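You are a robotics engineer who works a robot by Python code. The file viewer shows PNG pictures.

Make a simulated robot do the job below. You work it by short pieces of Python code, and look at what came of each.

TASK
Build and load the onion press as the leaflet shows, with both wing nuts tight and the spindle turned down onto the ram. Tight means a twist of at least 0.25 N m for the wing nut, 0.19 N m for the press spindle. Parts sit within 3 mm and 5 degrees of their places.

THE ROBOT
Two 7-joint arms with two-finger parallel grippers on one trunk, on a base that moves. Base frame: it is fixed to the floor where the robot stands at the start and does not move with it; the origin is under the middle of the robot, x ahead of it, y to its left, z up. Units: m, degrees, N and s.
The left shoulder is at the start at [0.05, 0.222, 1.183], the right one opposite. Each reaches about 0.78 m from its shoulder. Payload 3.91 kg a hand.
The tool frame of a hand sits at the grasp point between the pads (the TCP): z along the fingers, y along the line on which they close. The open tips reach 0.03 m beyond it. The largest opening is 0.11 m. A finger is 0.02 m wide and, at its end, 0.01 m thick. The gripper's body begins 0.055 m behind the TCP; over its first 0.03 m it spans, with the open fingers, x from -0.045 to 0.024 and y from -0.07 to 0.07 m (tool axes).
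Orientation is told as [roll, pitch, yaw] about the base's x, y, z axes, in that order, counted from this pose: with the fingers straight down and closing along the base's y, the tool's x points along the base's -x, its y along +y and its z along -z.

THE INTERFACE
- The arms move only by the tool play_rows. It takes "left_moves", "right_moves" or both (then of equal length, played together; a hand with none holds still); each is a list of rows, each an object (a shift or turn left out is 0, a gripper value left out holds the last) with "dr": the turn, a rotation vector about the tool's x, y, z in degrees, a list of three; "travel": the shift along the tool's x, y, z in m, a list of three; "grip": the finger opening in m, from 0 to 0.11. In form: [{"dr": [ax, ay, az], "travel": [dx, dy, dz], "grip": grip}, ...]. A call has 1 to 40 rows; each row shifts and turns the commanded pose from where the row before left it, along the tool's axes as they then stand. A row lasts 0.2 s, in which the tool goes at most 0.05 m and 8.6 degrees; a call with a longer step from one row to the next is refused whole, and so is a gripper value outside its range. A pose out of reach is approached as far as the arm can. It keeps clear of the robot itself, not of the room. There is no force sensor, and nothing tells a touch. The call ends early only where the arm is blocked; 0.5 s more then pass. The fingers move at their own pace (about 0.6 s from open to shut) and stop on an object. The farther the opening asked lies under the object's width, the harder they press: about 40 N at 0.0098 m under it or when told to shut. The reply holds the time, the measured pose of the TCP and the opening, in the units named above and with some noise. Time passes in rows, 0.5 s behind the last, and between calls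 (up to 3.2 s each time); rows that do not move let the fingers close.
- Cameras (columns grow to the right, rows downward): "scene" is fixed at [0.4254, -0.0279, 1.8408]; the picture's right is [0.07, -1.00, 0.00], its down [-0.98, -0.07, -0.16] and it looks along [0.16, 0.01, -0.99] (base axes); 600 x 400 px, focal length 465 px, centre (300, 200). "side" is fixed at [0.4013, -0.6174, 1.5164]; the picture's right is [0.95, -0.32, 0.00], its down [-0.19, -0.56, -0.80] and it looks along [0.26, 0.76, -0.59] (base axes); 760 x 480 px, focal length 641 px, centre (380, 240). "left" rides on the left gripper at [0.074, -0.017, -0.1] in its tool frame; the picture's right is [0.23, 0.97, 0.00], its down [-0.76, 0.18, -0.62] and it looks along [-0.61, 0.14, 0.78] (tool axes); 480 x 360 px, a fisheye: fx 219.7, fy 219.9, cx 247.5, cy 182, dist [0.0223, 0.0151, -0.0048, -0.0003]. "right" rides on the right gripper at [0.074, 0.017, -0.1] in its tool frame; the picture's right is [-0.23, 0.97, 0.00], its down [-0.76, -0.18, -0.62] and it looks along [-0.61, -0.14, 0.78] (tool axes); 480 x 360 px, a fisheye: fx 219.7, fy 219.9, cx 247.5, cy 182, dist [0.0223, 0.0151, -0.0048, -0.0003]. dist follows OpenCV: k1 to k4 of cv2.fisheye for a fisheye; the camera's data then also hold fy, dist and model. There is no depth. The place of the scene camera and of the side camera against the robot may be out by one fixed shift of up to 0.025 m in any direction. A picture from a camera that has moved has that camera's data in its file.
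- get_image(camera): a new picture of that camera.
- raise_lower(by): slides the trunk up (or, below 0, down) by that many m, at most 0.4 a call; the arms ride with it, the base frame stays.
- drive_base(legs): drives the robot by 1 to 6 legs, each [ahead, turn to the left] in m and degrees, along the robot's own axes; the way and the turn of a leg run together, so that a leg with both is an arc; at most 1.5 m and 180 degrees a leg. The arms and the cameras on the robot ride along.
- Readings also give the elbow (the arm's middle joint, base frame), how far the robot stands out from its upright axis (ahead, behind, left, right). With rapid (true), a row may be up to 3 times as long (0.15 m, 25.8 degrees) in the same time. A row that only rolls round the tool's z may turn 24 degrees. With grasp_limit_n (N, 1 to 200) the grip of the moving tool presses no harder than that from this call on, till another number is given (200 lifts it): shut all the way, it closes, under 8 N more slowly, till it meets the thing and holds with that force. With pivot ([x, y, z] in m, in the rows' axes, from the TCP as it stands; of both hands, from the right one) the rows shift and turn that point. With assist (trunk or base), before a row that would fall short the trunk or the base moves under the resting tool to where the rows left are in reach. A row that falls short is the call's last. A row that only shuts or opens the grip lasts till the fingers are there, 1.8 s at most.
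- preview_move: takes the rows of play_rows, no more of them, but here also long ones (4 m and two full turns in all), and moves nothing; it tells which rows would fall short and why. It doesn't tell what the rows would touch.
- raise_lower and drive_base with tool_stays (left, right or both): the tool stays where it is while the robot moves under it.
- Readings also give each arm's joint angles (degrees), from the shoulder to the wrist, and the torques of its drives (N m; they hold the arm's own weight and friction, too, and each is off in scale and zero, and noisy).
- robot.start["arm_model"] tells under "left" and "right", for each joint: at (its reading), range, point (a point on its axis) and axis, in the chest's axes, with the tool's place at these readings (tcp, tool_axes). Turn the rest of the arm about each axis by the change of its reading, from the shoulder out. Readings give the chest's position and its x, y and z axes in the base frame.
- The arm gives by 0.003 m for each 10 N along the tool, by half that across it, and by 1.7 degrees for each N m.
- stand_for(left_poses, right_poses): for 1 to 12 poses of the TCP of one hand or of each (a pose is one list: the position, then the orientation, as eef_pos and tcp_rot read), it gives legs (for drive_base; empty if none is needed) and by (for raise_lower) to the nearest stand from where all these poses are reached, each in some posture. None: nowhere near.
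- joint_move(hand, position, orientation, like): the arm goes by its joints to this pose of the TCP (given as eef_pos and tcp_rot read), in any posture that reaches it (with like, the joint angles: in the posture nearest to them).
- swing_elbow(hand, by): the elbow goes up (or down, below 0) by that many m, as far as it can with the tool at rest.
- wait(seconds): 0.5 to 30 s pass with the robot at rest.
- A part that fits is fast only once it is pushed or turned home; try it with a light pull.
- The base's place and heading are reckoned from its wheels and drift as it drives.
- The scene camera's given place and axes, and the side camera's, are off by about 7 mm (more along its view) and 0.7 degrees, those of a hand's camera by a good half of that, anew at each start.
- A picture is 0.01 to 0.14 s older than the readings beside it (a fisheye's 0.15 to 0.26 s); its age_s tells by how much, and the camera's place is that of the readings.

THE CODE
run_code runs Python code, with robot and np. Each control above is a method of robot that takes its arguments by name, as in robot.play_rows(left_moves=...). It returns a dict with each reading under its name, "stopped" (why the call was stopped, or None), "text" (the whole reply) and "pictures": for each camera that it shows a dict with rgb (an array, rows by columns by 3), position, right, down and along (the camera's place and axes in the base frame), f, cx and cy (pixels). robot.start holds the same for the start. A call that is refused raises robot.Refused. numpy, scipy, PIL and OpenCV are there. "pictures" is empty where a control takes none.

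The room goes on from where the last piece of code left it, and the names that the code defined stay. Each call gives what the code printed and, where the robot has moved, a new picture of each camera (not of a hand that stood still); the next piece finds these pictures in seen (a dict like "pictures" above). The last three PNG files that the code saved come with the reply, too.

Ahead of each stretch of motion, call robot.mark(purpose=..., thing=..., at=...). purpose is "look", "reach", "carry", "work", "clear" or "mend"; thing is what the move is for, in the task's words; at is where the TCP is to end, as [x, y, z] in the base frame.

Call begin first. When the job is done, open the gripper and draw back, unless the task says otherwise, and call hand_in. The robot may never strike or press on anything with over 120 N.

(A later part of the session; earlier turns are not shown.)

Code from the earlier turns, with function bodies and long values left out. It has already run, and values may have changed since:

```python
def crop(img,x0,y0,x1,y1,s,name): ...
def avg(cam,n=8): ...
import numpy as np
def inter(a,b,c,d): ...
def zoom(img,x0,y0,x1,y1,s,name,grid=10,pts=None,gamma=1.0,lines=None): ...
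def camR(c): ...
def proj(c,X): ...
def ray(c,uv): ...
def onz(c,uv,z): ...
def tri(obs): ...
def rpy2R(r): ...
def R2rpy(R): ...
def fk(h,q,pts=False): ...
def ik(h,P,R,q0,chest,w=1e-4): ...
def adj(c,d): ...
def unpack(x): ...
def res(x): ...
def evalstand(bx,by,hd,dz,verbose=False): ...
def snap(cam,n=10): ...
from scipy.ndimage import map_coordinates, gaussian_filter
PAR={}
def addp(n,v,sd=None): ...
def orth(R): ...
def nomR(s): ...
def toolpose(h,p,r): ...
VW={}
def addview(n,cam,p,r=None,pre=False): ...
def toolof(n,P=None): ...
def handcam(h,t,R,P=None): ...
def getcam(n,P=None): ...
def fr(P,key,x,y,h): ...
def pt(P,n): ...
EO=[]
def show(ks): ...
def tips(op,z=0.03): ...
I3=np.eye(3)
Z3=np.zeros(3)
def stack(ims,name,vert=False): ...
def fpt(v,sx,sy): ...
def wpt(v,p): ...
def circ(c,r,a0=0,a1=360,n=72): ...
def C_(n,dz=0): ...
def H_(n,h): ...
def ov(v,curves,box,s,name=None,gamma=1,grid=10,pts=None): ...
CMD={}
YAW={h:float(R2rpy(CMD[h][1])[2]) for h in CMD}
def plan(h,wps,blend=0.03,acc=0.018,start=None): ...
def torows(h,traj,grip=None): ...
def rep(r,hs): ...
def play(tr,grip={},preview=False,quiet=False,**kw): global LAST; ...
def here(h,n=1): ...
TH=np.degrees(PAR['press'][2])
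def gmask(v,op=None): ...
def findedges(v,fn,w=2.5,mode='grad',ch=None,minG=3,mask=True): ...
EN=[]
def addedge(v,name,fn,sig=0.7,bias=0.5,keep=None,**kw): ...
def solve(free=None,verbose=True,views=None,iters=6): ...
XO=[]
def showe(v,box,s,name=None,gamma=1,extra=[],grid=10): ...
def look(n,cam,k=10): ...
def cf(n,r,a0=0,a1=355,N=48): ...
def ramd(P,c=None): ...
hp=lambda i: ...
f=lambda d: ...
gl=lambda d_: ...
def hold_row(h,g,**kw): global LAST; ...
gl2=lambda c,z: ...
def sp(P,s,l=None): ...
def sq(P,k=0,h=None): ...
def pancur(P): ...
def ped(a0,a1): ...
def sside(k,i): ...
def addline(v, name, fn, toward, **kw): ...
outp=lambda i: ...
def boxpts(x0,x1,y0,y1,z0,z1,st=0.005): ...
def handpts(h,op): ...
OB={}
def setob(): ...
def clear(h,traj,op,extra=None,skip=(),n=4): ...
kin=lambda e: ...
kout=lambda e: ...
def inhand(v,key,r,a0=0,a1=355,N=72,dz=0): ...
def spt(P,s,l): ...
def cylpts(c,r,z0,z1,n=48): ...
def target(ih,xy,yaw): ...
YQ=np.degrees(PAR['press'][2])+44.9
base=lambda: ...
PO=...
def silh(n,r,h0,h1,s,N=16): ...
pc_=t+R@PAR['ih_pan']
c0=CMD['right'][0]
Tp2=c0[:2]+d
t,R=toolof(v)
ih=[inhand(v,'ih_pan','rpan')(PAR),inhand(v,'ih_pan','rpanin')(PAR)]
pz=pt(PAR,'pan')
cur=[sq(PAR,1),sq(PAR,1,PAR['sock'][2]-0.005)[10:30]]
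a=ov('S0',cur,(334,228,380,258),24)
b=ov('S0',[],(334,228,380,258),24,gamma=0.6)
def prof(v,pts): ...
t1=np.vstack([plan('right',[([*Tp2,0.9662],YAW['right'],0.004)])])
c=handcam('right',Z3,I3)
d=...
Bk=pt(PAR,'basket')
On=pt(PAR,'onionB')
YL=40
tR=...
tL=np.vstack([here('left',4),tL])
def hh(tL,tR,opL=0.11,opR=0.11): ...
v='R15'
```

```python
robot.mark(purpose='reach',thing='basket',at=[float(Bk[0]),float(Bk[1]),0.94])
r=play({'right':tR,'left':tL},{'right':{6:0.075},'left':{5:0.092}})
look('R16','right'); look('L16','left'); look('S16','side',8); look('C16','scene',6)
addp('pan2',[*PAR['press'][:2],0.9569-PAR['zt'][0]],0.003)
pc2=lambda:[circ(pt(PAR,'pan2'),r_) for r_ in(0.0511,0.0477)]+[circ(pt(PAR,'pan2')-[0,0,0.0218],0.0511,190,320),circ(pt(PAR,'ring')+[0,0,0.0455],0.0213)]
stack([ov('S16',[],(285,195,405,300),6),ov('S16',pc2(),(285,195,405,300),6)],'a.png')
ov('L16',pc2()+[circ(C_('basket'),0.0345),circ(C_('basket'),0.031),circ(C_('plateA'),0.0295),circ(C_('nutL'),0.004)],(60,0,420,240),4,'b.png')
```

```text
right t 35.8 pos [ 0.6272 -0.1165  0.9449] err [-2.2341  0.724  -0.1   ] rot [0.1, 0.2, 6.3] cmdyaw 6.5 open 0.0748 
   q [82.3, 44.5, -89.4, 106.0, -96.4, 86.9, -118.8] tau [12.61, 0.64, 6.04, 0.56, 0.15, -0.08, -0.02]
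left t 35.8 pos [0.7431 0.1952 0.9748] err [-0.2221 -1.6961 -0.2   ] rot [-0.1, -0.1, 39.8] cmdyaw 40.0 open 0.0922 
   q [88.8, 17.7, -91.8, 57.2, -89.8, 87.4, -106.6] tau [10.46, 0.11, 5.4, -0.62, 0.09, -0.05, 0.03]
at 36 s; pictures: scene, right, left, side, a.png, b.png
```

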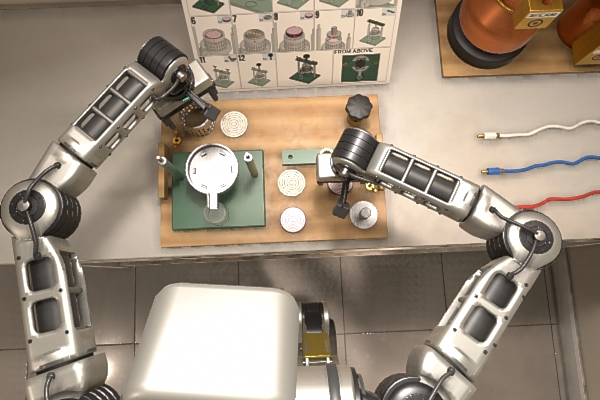

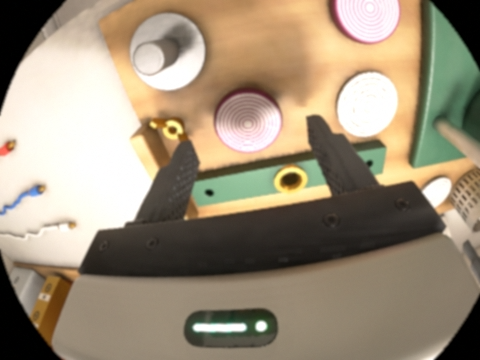

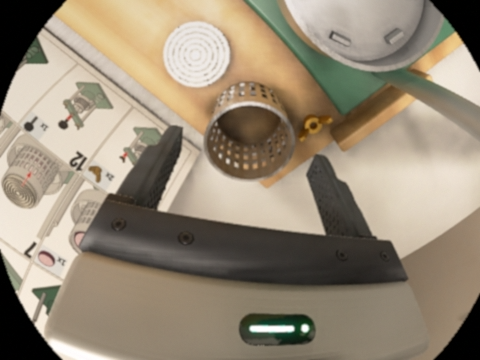

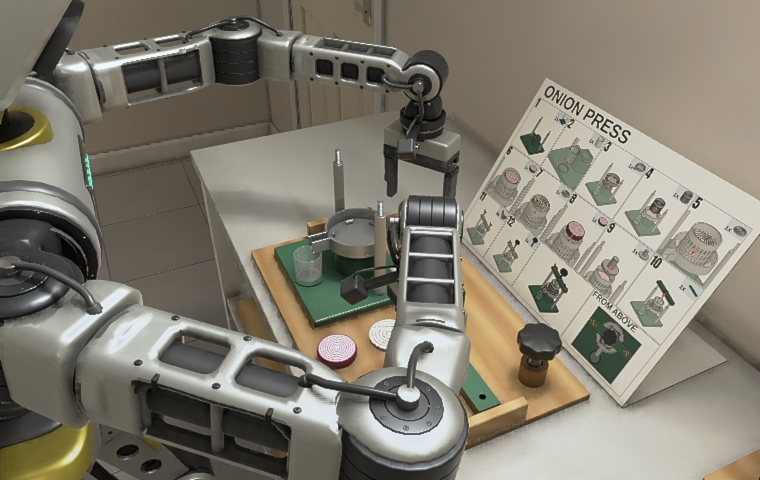

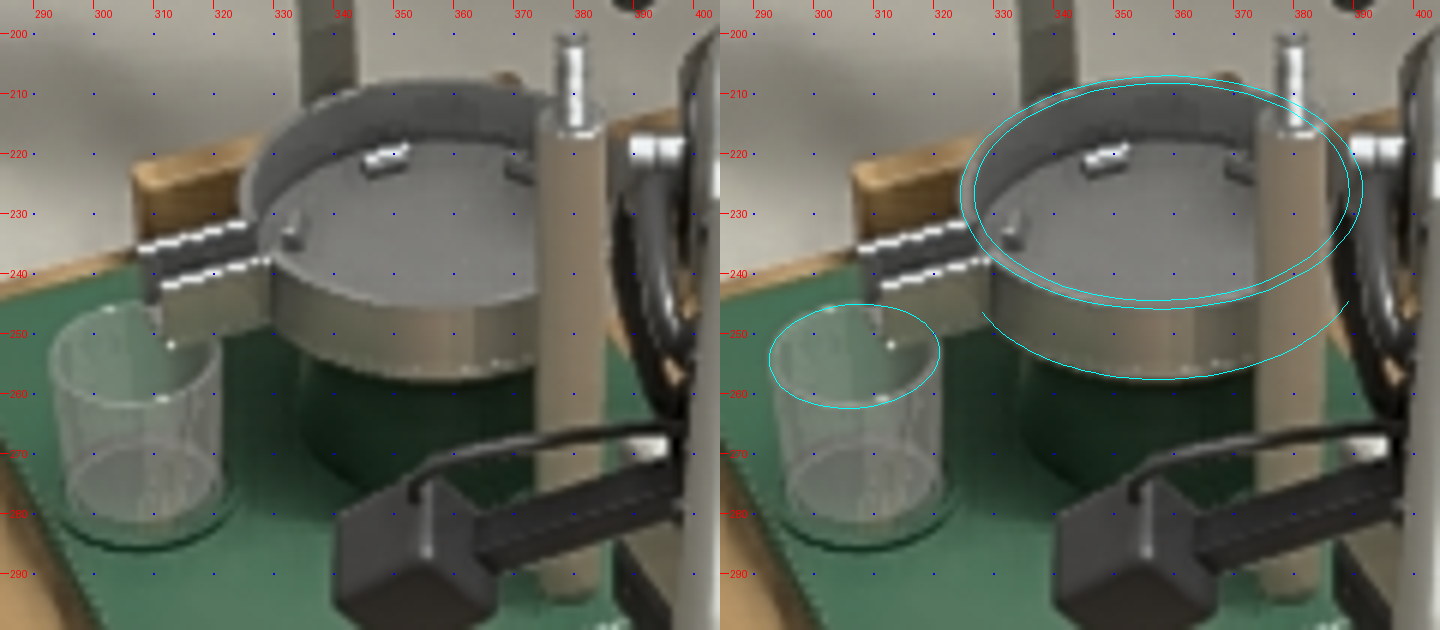

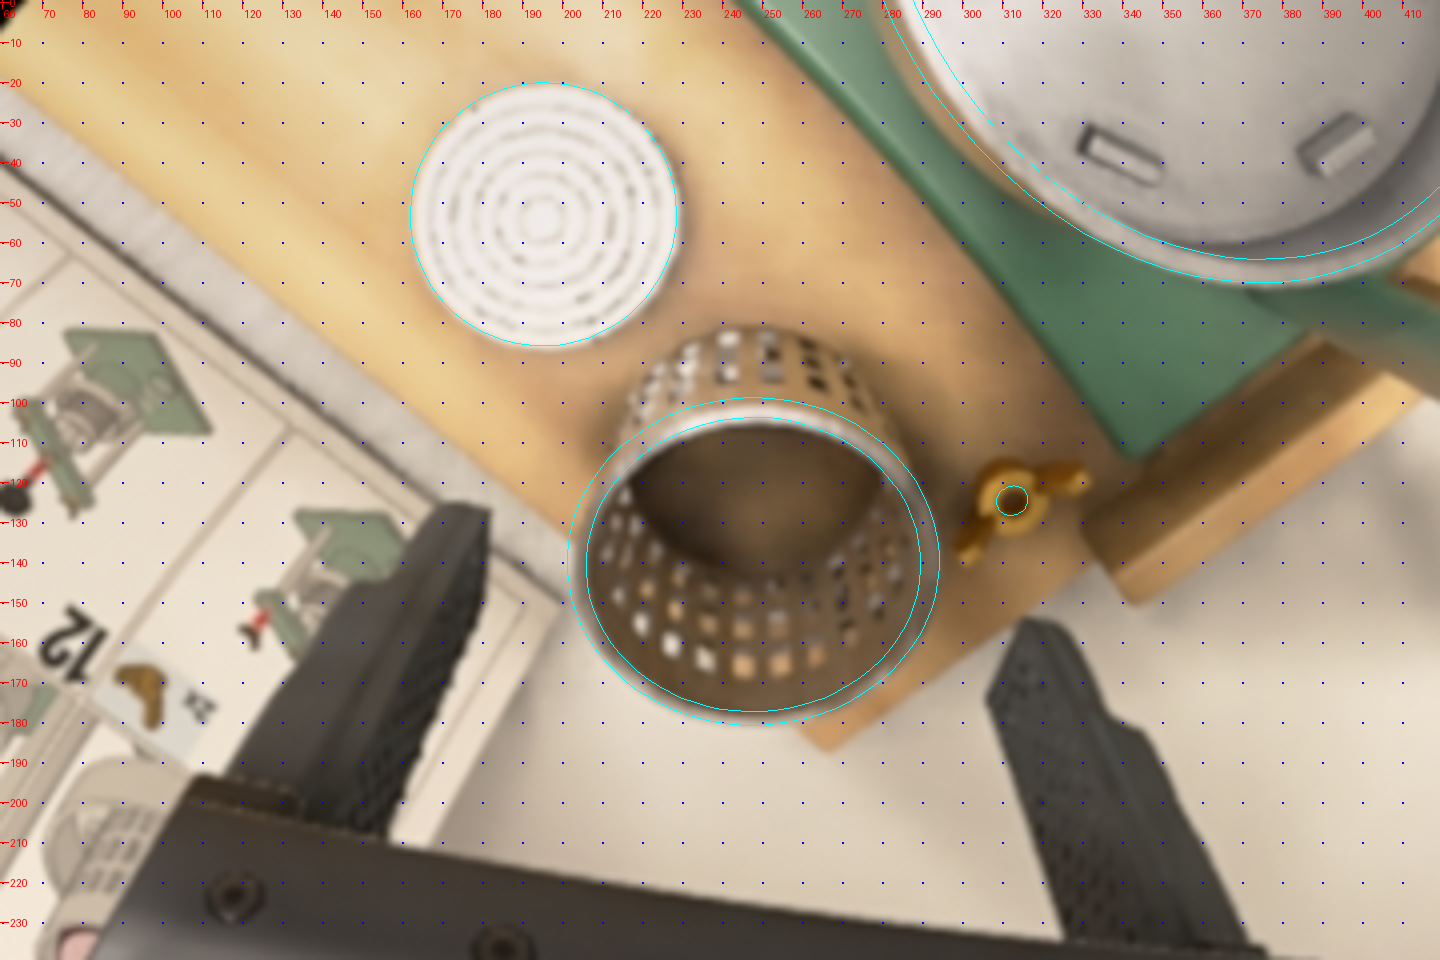

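```python
v='L16'
addedge(v,'plateA',cf('plateA','rplate'),mode='down',ch=[0,0,1],w=3,minG=8)
addedge(v,'baskin',cf('basket','rbaskin'),mode='up',w=2.5,minG=5,keep=lambda e:(e[:,1]<118)|(e[:,1]>160))
addedge(v,'bask',cf('basket','rbask'),mode='up',w=2,minG=5,keep=lambda e:(e[:,1]>152)&(e[:,0]<256))
addedge(v,'pan2',cf('pan2','rpan',N=120),mode='down',ch=[0,0,1],w=3,minG=6,keep=lambda e:e[:,0]<405)
PO+=[(v,'nutL',(312.7,124.7),0.5),(v,'trayBL',(266.5,188),0.8)]
for v in('S16',):
    addedge(v,'pan2in',cf('pan2','rpanin',N=72),mode='up',w=1.5,minG=6,keep=lambda e:(e[:,1]<226)&(e[:,0]<373))
    addedge(v,'pan2',cf('pan2','rpan',N=72),mode='down',ch=[0,0,1],w=1.5,minG=6,keep=lambda e:(e[:,1]>238)&(e[:,0]<373)&(e[:,0]>331))
addedge('C16','pan2',cf('pan2','rpan',N=72),mode='down',w=1.5,minG=10,keep=lambda e:~((e[:,1]>188)&(abs(e[:,0]-213)<7)))
for v in('R14','R15'):
    addedge(v,'plateB',cf('plateB','rplate'),mode='down',ch=[0,0,1],w=3,minG=8); addedge(v,'holeL',cf('holeL','rhole',N=16),mode='up',ch=[0,1,0],w=2.5,minG=4,bias=0.3)
    for s_ in(1,-1): addedge(v,'shR'+str(s_),silh('shR','rpost',0.03,0.14,s_),w=3,minG=6,bias=0.2,sig=0.9)
PO+=[('R14','shR',(32,172),1.5),('R15','shR',(29,177),1.5)]
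addedge('R15','pan2in',cf('pan2','rpanin',N=72),mode='up',w=3,minG=6,keep=lambda e:(e[:,1]>150))
v='R16'
addedge(v,'plateB',cf('plateB','rplate'),mode='down',ch=[0,0,1],w=3,minG=8); addedge(v,'plateA',cf('plateA','rplate'),mode='down',ch=[0,0,1],w=3,minG=8)
for n in('onionA','onionB'): addedge(v,n,cf(n,'ronion'),mode='down',ch=[0,1,0],w=3,minG=8)
addedge(v,'ramd',ramd,mode='down',ch=[0,0,1],w=3,minG=8); addedge(v,'ram',cf('ram','rstem',N=24),mode='down',ch=[0,0,1],w=3,minG=5)
addedge(v,'bush',cf('bush','rbush'),mode='down',ch=[1,0,0],w=3,minG=6)
for n in('holeL','holeR'): addedge(v,n,cf(n,'rhole',N=16),mode='up',ch=[0,1,0],w=2.5,minG=4,bias=0.3)
solve(); show(['press','zt','pan','pan2','sock','hped','hsh','basket','rbask','rbaskin','plateA','plateB','onionA','onionB','hplate','honion','ram','rstem','hramd','cam_left','cam_right'])
for v in('R14','R15','R16','L16'): print(v,toolof(v)[0],PAR['v_'+v])
print(CMD['left'][0],CMD['right'][0])
lug=lambda r_,h:circ(fr(PAR,'press',0,0,0)*[1,1,0]+[0,0,pt(PAR,'pan2')[2]-h],r_)
stack([showe('L16',(160,0,440,190),4,extra=[lug(0.0355,0.018)]),showe('R15',(160,60,340,215),4,extra=[lug(0.0355,0.018)])],'a.png')
showe('R16',(100,0,480,230),4,'b.png',extra=[circ(C_('nutR'),0.004)])
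```

```text
R16 plateA no edge
R16 holeL no edge
rms 0.43 n 3846 it 2
press [0.6241 0.143  0.1156] +- [0.0003 0.0002 0.0016]
zt [0.868] +- [0.0008]
pan [ 0.7628 -0.0293  0.0292] +- [0.0003 0.0002 0.0007]
pan2 [0.623  0.1425 0.0907] +- [0.0003 0.0003 0.0008]
sock [0.0197 0.023  0.0654] +- [0.0004 0.0004 0.0008]
hped [0.0586] +- [0.0008]
hsh [0.159] +- [0.0007]
basket [0.7432 0.1972 0.0638] +- [0.0004 0.0003 0.0007]
rbask [0.0341] +- [0.0004]
rbaskin [0.031] +- [0.0004]
plateA [0.7427 0.1211] +- [0.0003 0.0002]
plateB [ 0.6223 -0.0134] +- [0.0002 0.0002]
onionA [ 0.5425 -0.0225] +- [0.0002 0.0002]
onionB [ 0.6296 -0.1172] +- [0.0003 0.0002]
hplate [0.0087] +- [0.0006]
honion [0.0146] +- [0.0006]
ram [ 0.5653 -0.1712  0.0393] +- [0.0003 0.0003 0.0007]
rstem [0.0097] +- [0.0003]
hramd [0.0073] +- [0.0007]
cam_left [-0.0005 -0.0023 -0.0012 -0.0022  0.0056  0.0057] +- [0.0002 0.0004 0.0005 0.0012 0.0012 0.001 ]
cam_right [-0.0032  0.0037  0.0066 -0.0068  0.0078 -0.0027] +- [0.0002 0.0003 0.0004 0.0009 0.0009 0.0009]
R14 [0.6235 0.1424 0.9673] [ 0.0002 -0.0003  0.0002 -0.0002 -0.0001  0.0002]
R15 [0.6219 0.1427 0.9667] [-0.0001  0.0004 -0.0005  0.001   0.0001  0.0003]
R16 [ 0.6273 -0.1161  0.945 ] [-0.0002  0.0004 -0.0002 -0.0001 -0.0003  0.0007]
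L16 [0.7422 0.1951 0.9744] [ 0.     -0.0006 -0.0002  0.     -0.      0.0003]
[0.7433 0.1969 0.975 ] [ 0.6294 -0.1172  0.945 ]
at 36 s; pictures: a.png, b.png
```

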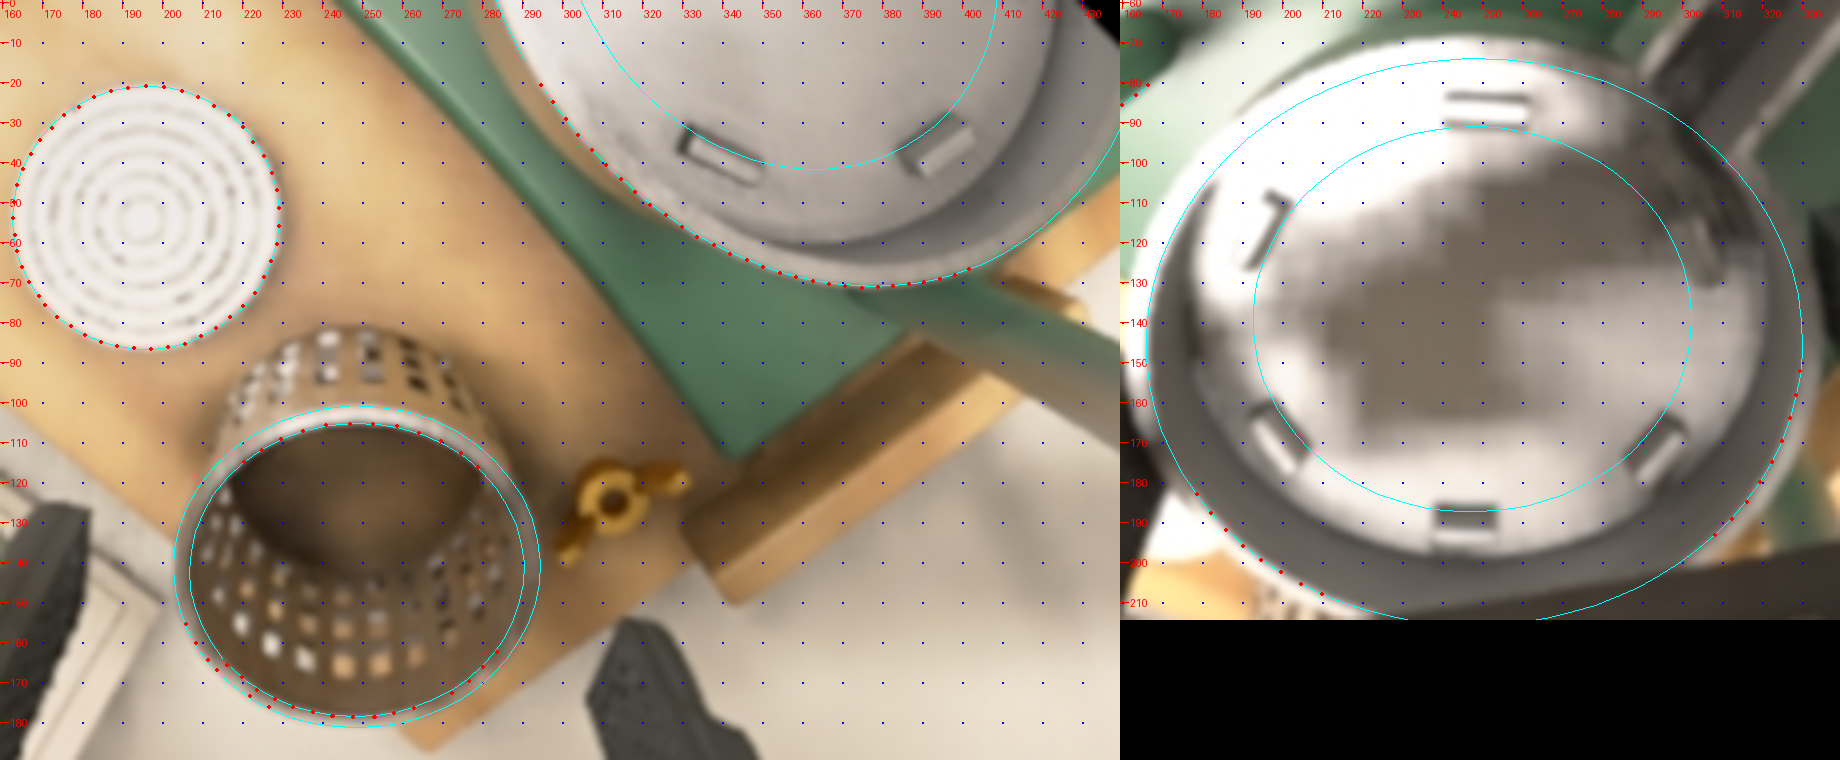

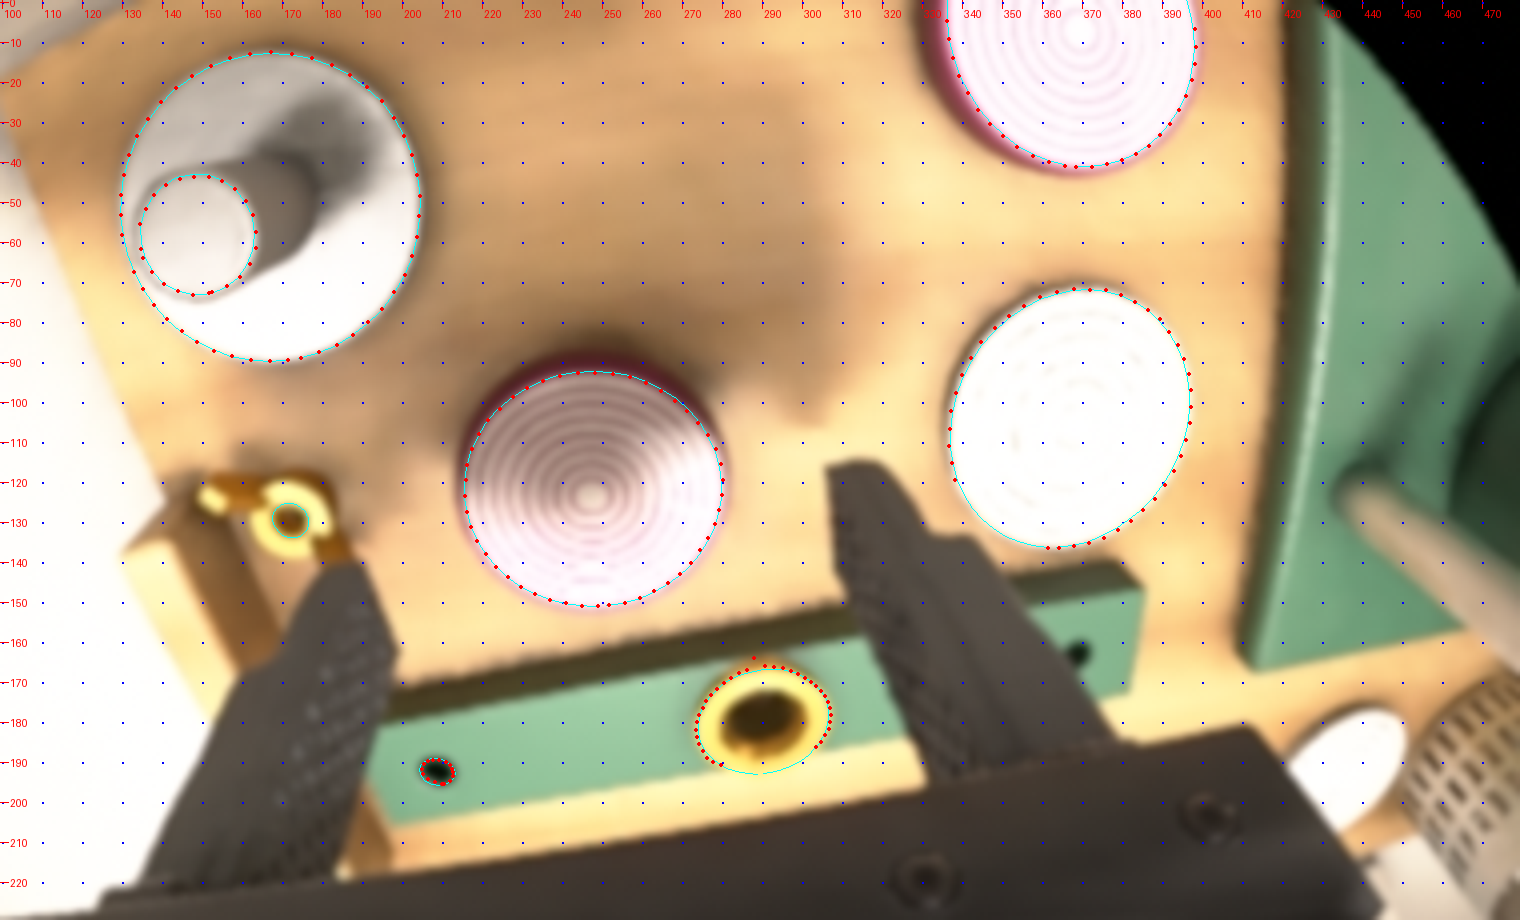

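```python
addp('barw',[0.015,0.0965],0.002); addp('ztray',0.869,0.003)
def barline(x,top,y0,y1,N=24):
    return lambda P,c=None:fr(P,'barp',x*P['barw'][0],np.linspace(y0,y1,N),P['hbar'][0] if top else P['ztray'][0]-P['zt'][0])
cb=fr(PAR,'barp',0,0,0.017); front=fr(PAR,'barp',-0.1,0,0.0); back=fr(PAR,'barp',0.1,0,0.017)
for v,y0,y1 in(('R16',-0.075,-0.02),('R1',-0.085,-0.025),('S0',-0.08,0.085),('R13',0.03,0.09),('R14',0.04,0.09),('L1',0.02,0.085)):
    addline(v,'barFT',barline(-1,1,y0,y1),back,w=2,bias=0.15,minG=6)
    addline(v,'barFB',barline(-1,0,y0,y1),front,w=2,bias=0.3,minG=6,ch=[1,0,0])
    addline(v,'barBT',barline(1,1,y0,y1),back,w=2,bias=0.15,minG=6,ch=[1,-0.5,0])
solve(); show(['ztray','zt','hbar','barw','hplate','honion','hramd','hbase'])
stack([showe('R16',(185,140,330,215),8),showe('R13',(30,20,130,95),8)],'a.png',True)
print('bar front face')
for z in np.arange(0.888,0.863,-0.0015): print(round(z,4),[prof(v,fr(PAR,'barp',-PAR['barw'][0],np.linspace(y0,y1,30),z-PAR['zt'][0])).round(0) for v,y0,y1 in(('R16',-0.075,-0.02),('S0',-0.07,-0.02),('R13',0.04,0.09))])
print('plate side, onion side, ram side (side cam)')
for z in np.arange(0.884,0.864,-0.001): print(round(z,4),[prof('S0',circ([*pt(PAR,n)[:2],z],r_,235,265,30)).round(0) for n,r_ in(('plateA',0.0296),('plateB',0.0296),('onionB',0.0275),('ram',0.0298))])
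```

```text
rms 0.43 n 4250 it 3
ztray [0.8692] +- [0.0007]
zt [0.868] +- [0.0008]
hbar [0.0167] +- [0.0006]
barw [0.0158 0.0965] +- [0.0001 0.002 ]
hplate [0.0087] +- [0.0006]
honion [0.0146] +- [0.0006]
hramd [0.0073] +- [0.0007]
hbase [0.0159] +- [0.0007]
bar front face
0.888 [array([159., 200., 162.], dtype=float32), array([105., 139., 115.]), array([143., 172., 138.], dtype=float32)]
0.8865 [array([151., 185., 150.], dtype=float32), array([101., 128., 105.]), array([134., 157., 124.], dtype=float32)]
0.885 [array([128., 151., 119.], dtype=float32), array([78., 98., 76.]), array([123., 139., 107.], dtype=float32)]
0.8835 [array([ 97., 108.,  79.], dtype=float32), array([55., 66., 45.]), array([113., 121.,  90.], dtype=float32)]
0.882 [array([77., 78., 50.], dtype=float32), array([48., 52., 31.]), array([104., 107.,  77.], dtype=float32)]
0.8805 [array([73., 68., 41.], dtype=float32), array([51., 50., 30.]), array([99., 97., 68.], dtype=float32)]
0.879 [array([74., 66., 40.], dtype=float32), array([55., 51., 30.]), array([96., 90., 62.], dtype=float32)]
0.8775 [array([74., 65., 39.], dtype=float32), array([56., 50., 30.]), array([95., 86., 59.], dtype=float32)]
0.876 [array([73., 64., 38.], dtype=float32), array([56., 49., 29.]), array([93., 82., 56.], dtype=float32)]
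0.8745 [array([72., 62., 36.], dtype=float32), array([53., 45., 25.]), array([94., 81., 56.], dtype=float32)]
0.873 [array([77., 63., 38.], dtype=float32), array([52., 42., 22.]), array([98., 83., 58.], dtype=float32)]
0.8715 [array([98., 79., 52.], dtype=float32), array([63., 51., 29.]), array([106.,  88.,  62.], dtype=float32)]
0.87 [array([135., 109.,  79.], dtype=float32), array([93., 78., 55.]), array([117.,  96.,  69.], dtype=float32)]
0.8685 [array([174., 141., 106.], dtype=float32), array([122., 104.,  79.]), array([131., 107.,  78.], dtype=float32)]
0.867 [array([206., 167., 126.], dtype=float32), array([133., 112.,  85.]), array([147., 119.,  88.], dtype=float32)]
0.8655 [array([228., 187., 140.], dtype=float32), array([134., 111.,  81.]), array([163., 132.,  98.], dtype=float32)]
0.864 [array([242., 201., 149.], dtype=float32), array([141., 116.,  84.]), array([180., 145., 109.], dtype=float32)]
plate side, onion side, ram side (side cam)
0.884 [array([225., 227., 222.]), array([230., 234., 234.]), array([122.,  74.,  90.]), array([201., 204., 203.])]
0.883 [array([227., 229., 225.]), array([224., 229., 229.]), array([90., 42., 54.]), array([204., 206., 206.])]
0.882 [array([222., 225., 221.]), array([220., 225., 226.]), array([77., 33., 41.]), array([205., 208., 207.])]
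0.881 [array([220., 223., 219.]), array([221., 226., 227.]), array([74., 36., 39.]), array([204., 207., 207.])]
0.88 [array([226., 229., 224.]), array([226., 231., 232.]), array([73., 38., 38.]), array([203., 206., 206.])]
0.879 [array([236., 238., 233.]), array([235., 239., 240.]), array([69., 38., 36.]), array([205., 208., 208.])]
0.878 [array([235., 236., 229.]), array([236., 238., 238.]), array([64., 36., 32.]), array([218., 219., 218.])]
0.877 [array([204., 202., 194.]), array([207., 207., 203.]), array([60., 33., 29.]), array([224., 223., 220.])]
0.876 [array([146., 142., 131.]), array([153., 149., 141.]), array([56., 32., 26.]), array([193., 189., 183.])]
0.875 [array([99., 92., 79.]), array([106.,  98.,  86.]), array([53., 31., 23.]), array([136., 128., 118.])]
0.874 [array([84., 75., 59.]), array([84., 72., 56.]), array([50., 29., 19.]), array([98., 84., 69.])]
0.873 [array([86., 73., 55.]), array([78., 64., 44.]), array([48., 28., 16.]), array([89., 72., 52.])]
0.872 [array([91., 75., 53.]), array([85., 67., 43.]), array([55., 34., 19.]), array([93., 73., 48.])]
0.871 [array([105.,  85.,  59.]), array([107.,  86.,  58.]), array([79., 58., 39.]), array([103.,  81.,  53.])]
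0.87 [array([130., 106.,  75.]), array([140., 115.,  84.]), array([114.,  92.,  68.]), array([126., 101.,  71.])]
0.869 [array([153., 124.,  89.]), array([164., 136., 102.]), array([137., 113.,  86.]), array([151., 125.,  93.])]
0.868 [array([160., 128.,  89.]), array([174., 144., 106.]), array([144., 119.,  88.]), array([161., 133., 100.])]
0.867 [array([159., 124.,  84.]), array([179., 146., 106.]), array([148., 121.,  87.]), array([158., 129.,  95.])]
0.866 [array([161., 125.,  82.]), array([184., 150., 108.]), array([157., 128.,  92.]), array([158., 128.,  94.])]
0.865 [array([165., 128.,  84.]), array([187., 153., 110.]), array([173., 142., 103.]), array([163., 133.,  98.])]
0.864 [array([168., 130.,  86.]), array([189., 154., 109.]), array([186., 153., 113.]), array([168., 137., 101.])]
at 36 s; pictures: a.png
```

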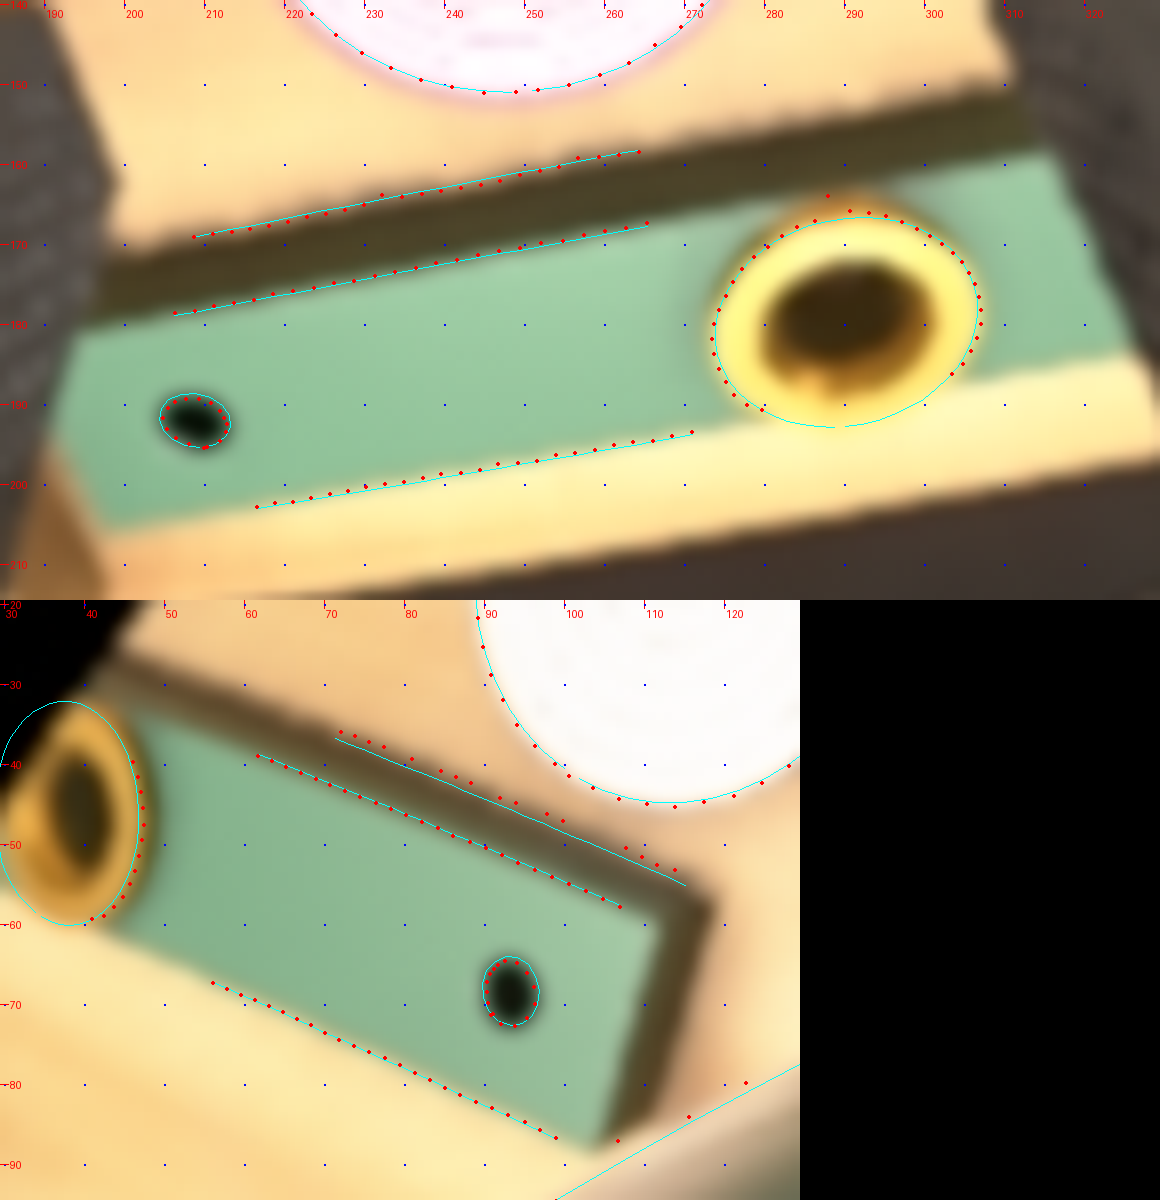

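```python
def deledge(cond):
    for j in range(len(EN)-1,-1,-1):
        if cond(*EN[j]): del EN[j]; del EO[j]
deledge(lambda v,n:n[:3]=='sin' or n[:4]=='sout' or n=='barFB')
PAR['sock'][:]=[0.0188,0.0236,0.063]
for v,sides in(('S0',[0,3]),('L1',[0,1]),('L2',[0,1]),('C0',[0]),('R1',[0,3]),('R2',[0,3])):
    for i in sides: addedge(v,'sin%d'%i,sside(0,i),mode='dark',w=1.5,bias=0.08,minG=5,sig=0.4)
for v,sides in(('S0',[1,2]),('L1',[2]),('L2',[3]),('C0',[2]),('R1',[2]),('R2',[1,2])):
    for i in sides: addedge(v,'sout%d'%i,sside(1,i),mode='dark',w=1.5,bias=0.08,minG=5,sig=0.4)
solve(); show(['sock','zt','hped','rped','pan','pan2','press']); print('wall mid z',PAR['zt']+PAR['sock'][2])
for (v,n),o in zip(EN,EO):
    if n[:3]=='sin' or n[:4]=='sout':
        c=getcam(v); print(v,n,len(o[2]),(((proj(c,o[1](PAR,c)[o[5]])-o[2])*o[3]).sum(1)).mean().round(2))
print('S0 walls')
zz=np.arange(0.940,0.922,-0.001)
for z in zz: print(round(z,4),[prof('S0',sq(PAR,k,z-PAR['zt'][0])[a:b]).round(0)[1] for k,a,b in((1,12,18),(1,22,26),(0,33,38),(0,2,7))])
print('pan bottom now')
for z in np.arange(0.940,0.930,-0.001): print(round(z,4),prof('S16',circ([*PAR['pan2'][:2],z],0.0511,235,265,30)).round(0))
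```

```text
R1 sin0 no edge
R2 sin0 no edge
R2 sin3 no edge
R2 sout1 no edge
R2 sout2 no edge
rms 0.43 n 4149 it 2
sock [0.0187 0.024  0.0638] +- [0.0002 0.0002 0.0007]
zt [0.8679] +- [0.0008]
hped [0.0586] +- [0.0008]
rped [0.0332 0.038 ] +- [0.0003 0.004 ]
pan [ 0.7629 -0.0293  0.0292] +- [0.0003 0.0002 0.0007]
pan2 [0.623  0.1426 0.0906] +- [0.0003 0.0003 0.0008]
press [0.6241 0.143  0.1155] +- [0.0002 0.0002 0.0016]
wall mid z [0.9317]
S0 sin0 10 -0.03
S0 sin3 10 0.03
L1 sin0 10 0.02
L1 sin1 10 -0.07
L2 sin0 6 -0.14
L2 sin1 10 0.05
C0 sin0 10 -0.01
R1 sin3 8 -0.08
S0 sout1 10 0.01
S0 sout2 10 -0.02
L1 sout2 10 0.07
L2 sout3 9 0.05
C0 sout2 10 0.11
R1 sout2 9 0.11
S0 walls
0.94 [np.float64(104.0), np.float64(122.0), np.float64(102.0), np.float64(123.0)]
0.939 [np.float64(111.0), np.float64(123.0), np.float64(114.0), np.float64(124.0)]
0.938 [np.float64(123.0), np.float64(123.0), np.float64(126.0), np.float64(124.0)]
0.937 [np.float64(141.0), np.float64(118.0), np.float64(141.0), np.float64(119.0)]
0.936 [np.float64(145.0), np.float64(106.0), np.float64(144.0), np.float64(108.0)]
0.935 [np.float64(115.0), np.float64(89.0), np.float64(117.0), np.float64(87.0)]
0.934 [np.float64(75.0), np.float64(71.0), np.float64(75.0), np.float64(64.0)]
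0.933 [np.float64(52.0), np.float64(55.0), np.float64(46.0), np.float64(46.0)]
0.932 [np.float64(45.0), np.float64(48.0), np.float64(36.0), np.float64(38.0)]
0.931 [np.float64(47.0), np.float64(50.0), np.float64(38.0), np.float64(41.0)]
0.93 [np.float64(57.0), np.float64(61.0), np.float64(51.0), np.float64(56.0)]
0.929 [np.float64(75.0), np.float64(77.0), np.float64(73.0), np.float64(74.0)]
0.928 [np.float64(88.0), np.float64(91.0), np.float64(91.0), np.float64(90.0)]
0.927 [np.float64(92.0), np.float64(101.0), np.float64(97.0), np.float64(99.0)]
0.926 [np.float64(92.0), np.float64(104.0), np.float64(96.0), np.float64(102.0)]
0.925 [np.float64(94.0), np.float64(105.0), np.float64(96.0), np.float64(103.0)]
0.924 [np.float64(96.0), np.float64(104.0), np.float64(99.0), np.float64(104.0)]
0.923 [np.float64(96.0), np.float64(104.0), np.float64(101.0), np.float64(106.0)]
pan bottom now
0.94 [114. 107.  92.]
0.939 [119. 113.  98.]
0.938 [122. 117. 102.]
0.937 [111. 107.  93.]
0.936 [80. 79. 66.]
0.935 [46. 48. 36.]
0.934 [24. 29. 18.]
0.933 [17. 24. 14.]
0.932 [18. 27. 17.]
0.931 [20. 31. 21.]
at 36 s; pictures: none, as the robot has not moved
```

```python
Bk=pt(PAR,'basket'); e=CMD['left'][0]-toolof('L16')[0]
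t1=plan('left',[([Bk[0]+0.6*e[0],Bk[1]+0.6*e[1],0.942],YL,0.018)]); clear('left',t1,0.092)
r=play({'left':t1}); look('L17','left',8)
r=hold_row('left',0.061); look('L18','left')
kin=lambda e:(e[:,1]<140)|(e[:,1]>185)
for v in('L17','L18'):
    addedge(v,'plateA',cf('plateA','rplate'),mode='down',ch=[0,0,1],w=3,minG=8)
    addedge(v,'pan2',cf('pan2','rpan',N=120),mode='down',ch=[0,0,1],w=3,minG=6,keep=lambda e:e[:,0]<405)
addedge('L17','baskin',cf('basket','rbaskin',N=72),mode='up',w=3,minG=5,keep=kin)
solve(); t,R=toolof('L18'); addp('ih_bask',R.T@(pt(PAR,'basket')-t),[0.003,0.003,0.0004]); print(PAR['ih_bask'])
addedge('L18','baskin',inhand('L18','ih_bask','rbaskin'),mode='up',w=3,minG=5,keep=kin)
solve(); show(['ih_bask','basket','rbaskin','pan2','cam_left']); print(toolof('L17')[0],toolof('L18')[0],CMD['left'][0])
showe('L18',(120,0,460,240),4,'a.png',extra=[inhand('L18','ih_bask','rbask')(PAR),inhand('L18','ih_bask','rbask',-80,80,dz=0.0614)(PAR)])
```

```text
clearance [('basket', (0.0103, 2)), ('nutL', (0.0209, 2)), ('plateA', (0.0372, 2)), ('postL', (0.0478, 2))]
left t 36.8 pos [0.7434 0.1965 0.9409] err [-0.503  -1.7885 -1.1   ] rot [-0.1, 0.0, 39.8] cmdyaw 40.0 open 0.0922 
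   q [85.7, 17.2, -92.8, 55.8, -91.2, 84.2, -107.4] tau [10.21, -0.33, 5.61, -0.49, 0.01, -0.12, 0.06]
left t 37.4 pos [0.7434 0.1981 0.9428] err [-0.503  -0.1885  0.8   ] rot [-0.1, -0.1, 39.8] cmdyaw 40.0 open 0.0662 
   q [85.7, 17.2, -92.8, 55.9, -91.1, 84.3, -107.4] tau [10.05, 0.14, 5.78, -0.62, 0.05, -0.05, -0.03]
rms 0.45 n 4330 it 3
[-0.0001  0.0001  0.0096]
rms 0.46 n 4376 it 3
ih_bask [-0.0008  0.0006  0.0094] +- [0.0004 0.0002 0.0004]
basket [0.7432 0.1975 0.0641] +- [0.0003 0.0003 0.0007]
rbaskin [0.0317] +- [0.0002]
pan2 [0.6231 0.1427 0.0903] +- [0.0003 0.0003 0.0007]
cam_left [-0.0005 -0.0027 -0.001  -0.0025  0.0057  0.0051] +- [0.0002 0.0003 0.0005 0.0012 0.0011 0.001 ]
[0.7431 0.1972 0.9411] [0.7431 0.1972 0.9419] [0.7439 0.1983 0.942 ]
at 37 s; pictures: scene, left, side, a.png
```

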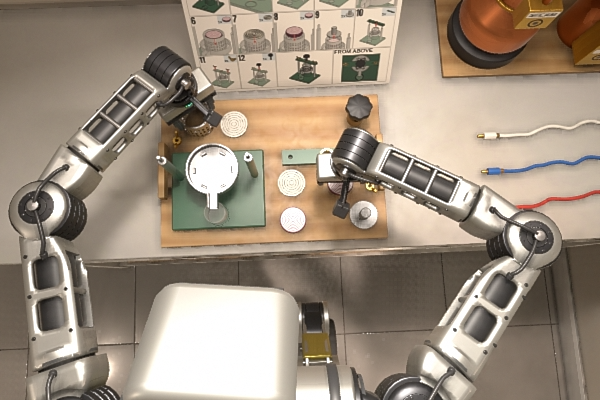

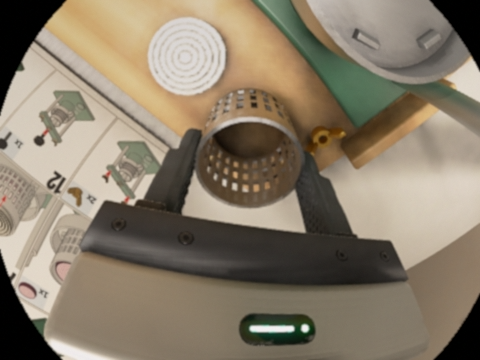

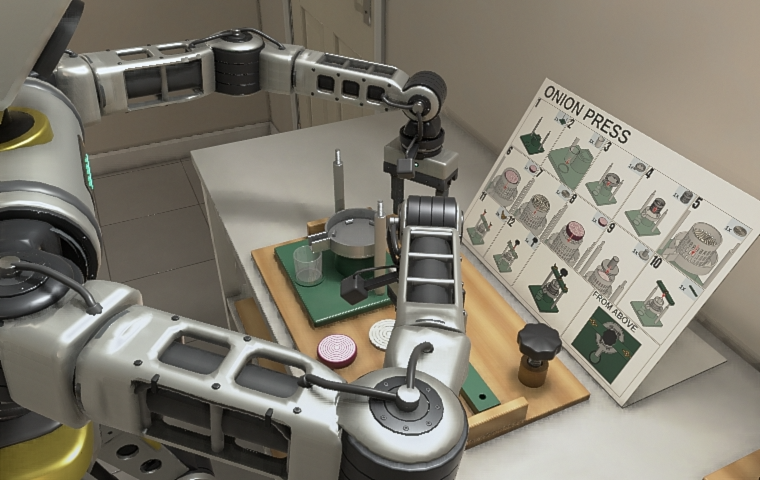

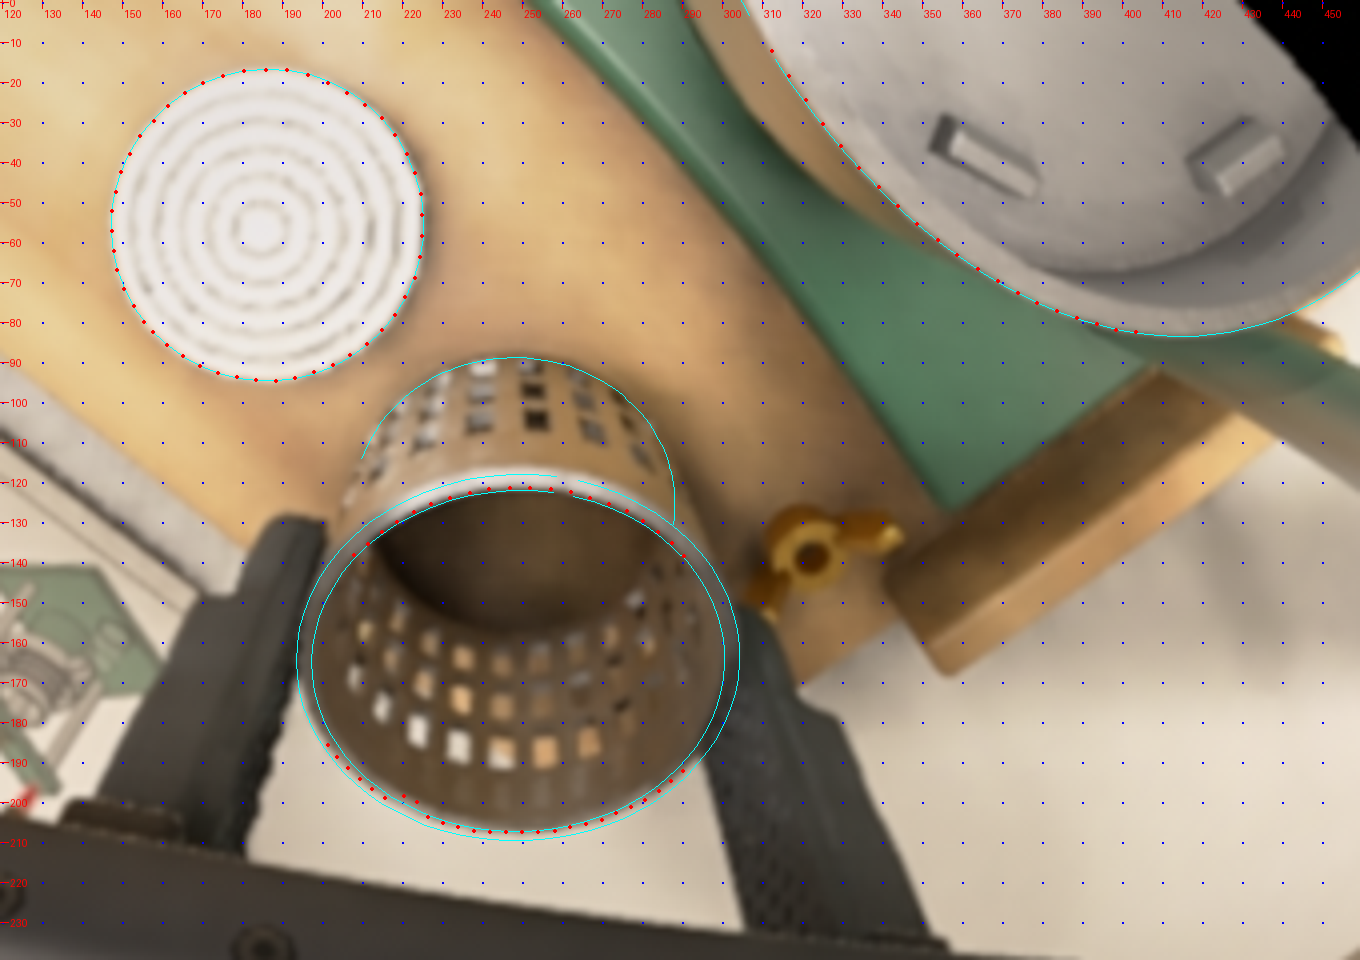

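```python
XO.append(lambda P:P['ih_bask'][1]/0.0003); XO.append(lambda P:P['ih_pan'][1]/0.0003)
solve(); show(['ih_bask','pan2'])
c0=CMD['left'][0]; Tb=target(PAR['ih_bask'],PAR['pan2'],YL)+[0.0003,0.0005]
load=cylpts([0,0],0.0345,0.009,0.072)
t1=plan('left',[([c0[0],c0[1],1.05],YL,0.04),([0.69,0.147,1.055],YL,0.04),([*Tb,1.052],YL,0.04),([*Tb,1.021],YL,0.015)],blend=[0.045,0.03,0.018])
clear('left',t1,0.067,extra=load,skip=('basket','pan'),n=5); clear('left',t1[:-3],0.067,extra=load,skip=('basket',),n=2); play({'left':t1},preview=True)
robot.mark(purpose='carry',thing='basket',at=[float(Tb[0]),float(Tb[1]),1.011])
r=play({'left':t1}); look('L19','left'); look('S19','side',8)
v='L19'; print(toolof(v)[0])
ex=lambda v:[inhand(v,'ih_bask','rbaskin')(PAR),inhand(v,'ih_bask','rbask',dz=0.0614)(PAR),circ(pt(PAR,'pan2'),0.0511),circ(pt(PAR,'pan2'),0.0477),circ(pt(PAR,'pan2')-[0,0,0.0183],0.0355)]
ov(v,ex(v)+[circ(pt(PAR,'shR'),0.0076),circ(pt(PAR,'shL'),0.0076),circ(C_('plateB'),0.0295)],(40,0,420,240),4,'a.png')
stack([ov('S19',[],(305,165,405,270),7),ov('S19',ex(v),(305,165,405,270),7)],'b.png')
```

```text
rms 0.46 n 4378 it 1
ih_bask [-0.0008  0.0004  0.0093] +- [0.0004 0.0002 0.0004]
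pan2 [0.6232 0.1427 0.0903] +- [0.0003 0.0003 0.0007]
clearance [('nutL', (0.0092, 0)), ('plateA', (0.013, 0)), ('ped', (0.0163, 9)), ('studL', (0.0263, 9)), ('postR', (0.0267, 8))]
clearance [('nutL', (0.0092, 0)), ('plateA', (0.013, 0))]
10 rows: every row is in reach
left t 39.9 pos [0.6224 0.1422 1.0215] err [-0.7395 -0.2161  0.5   ] rot [0.1, 0.3, 39.9] cmdyaw 40.0 open 0.0662 
   q [93.1, 27.7, -88.7, 95.3, -86.7, 92.6, -78.5] tau [8.74, 0.5, 6.54, -0.73, 0.0, -0.14, 0.02]
[0.6219 0.1414 1.0208]
at 40 s; pictures: scene, left, side, a.png, b.png
```

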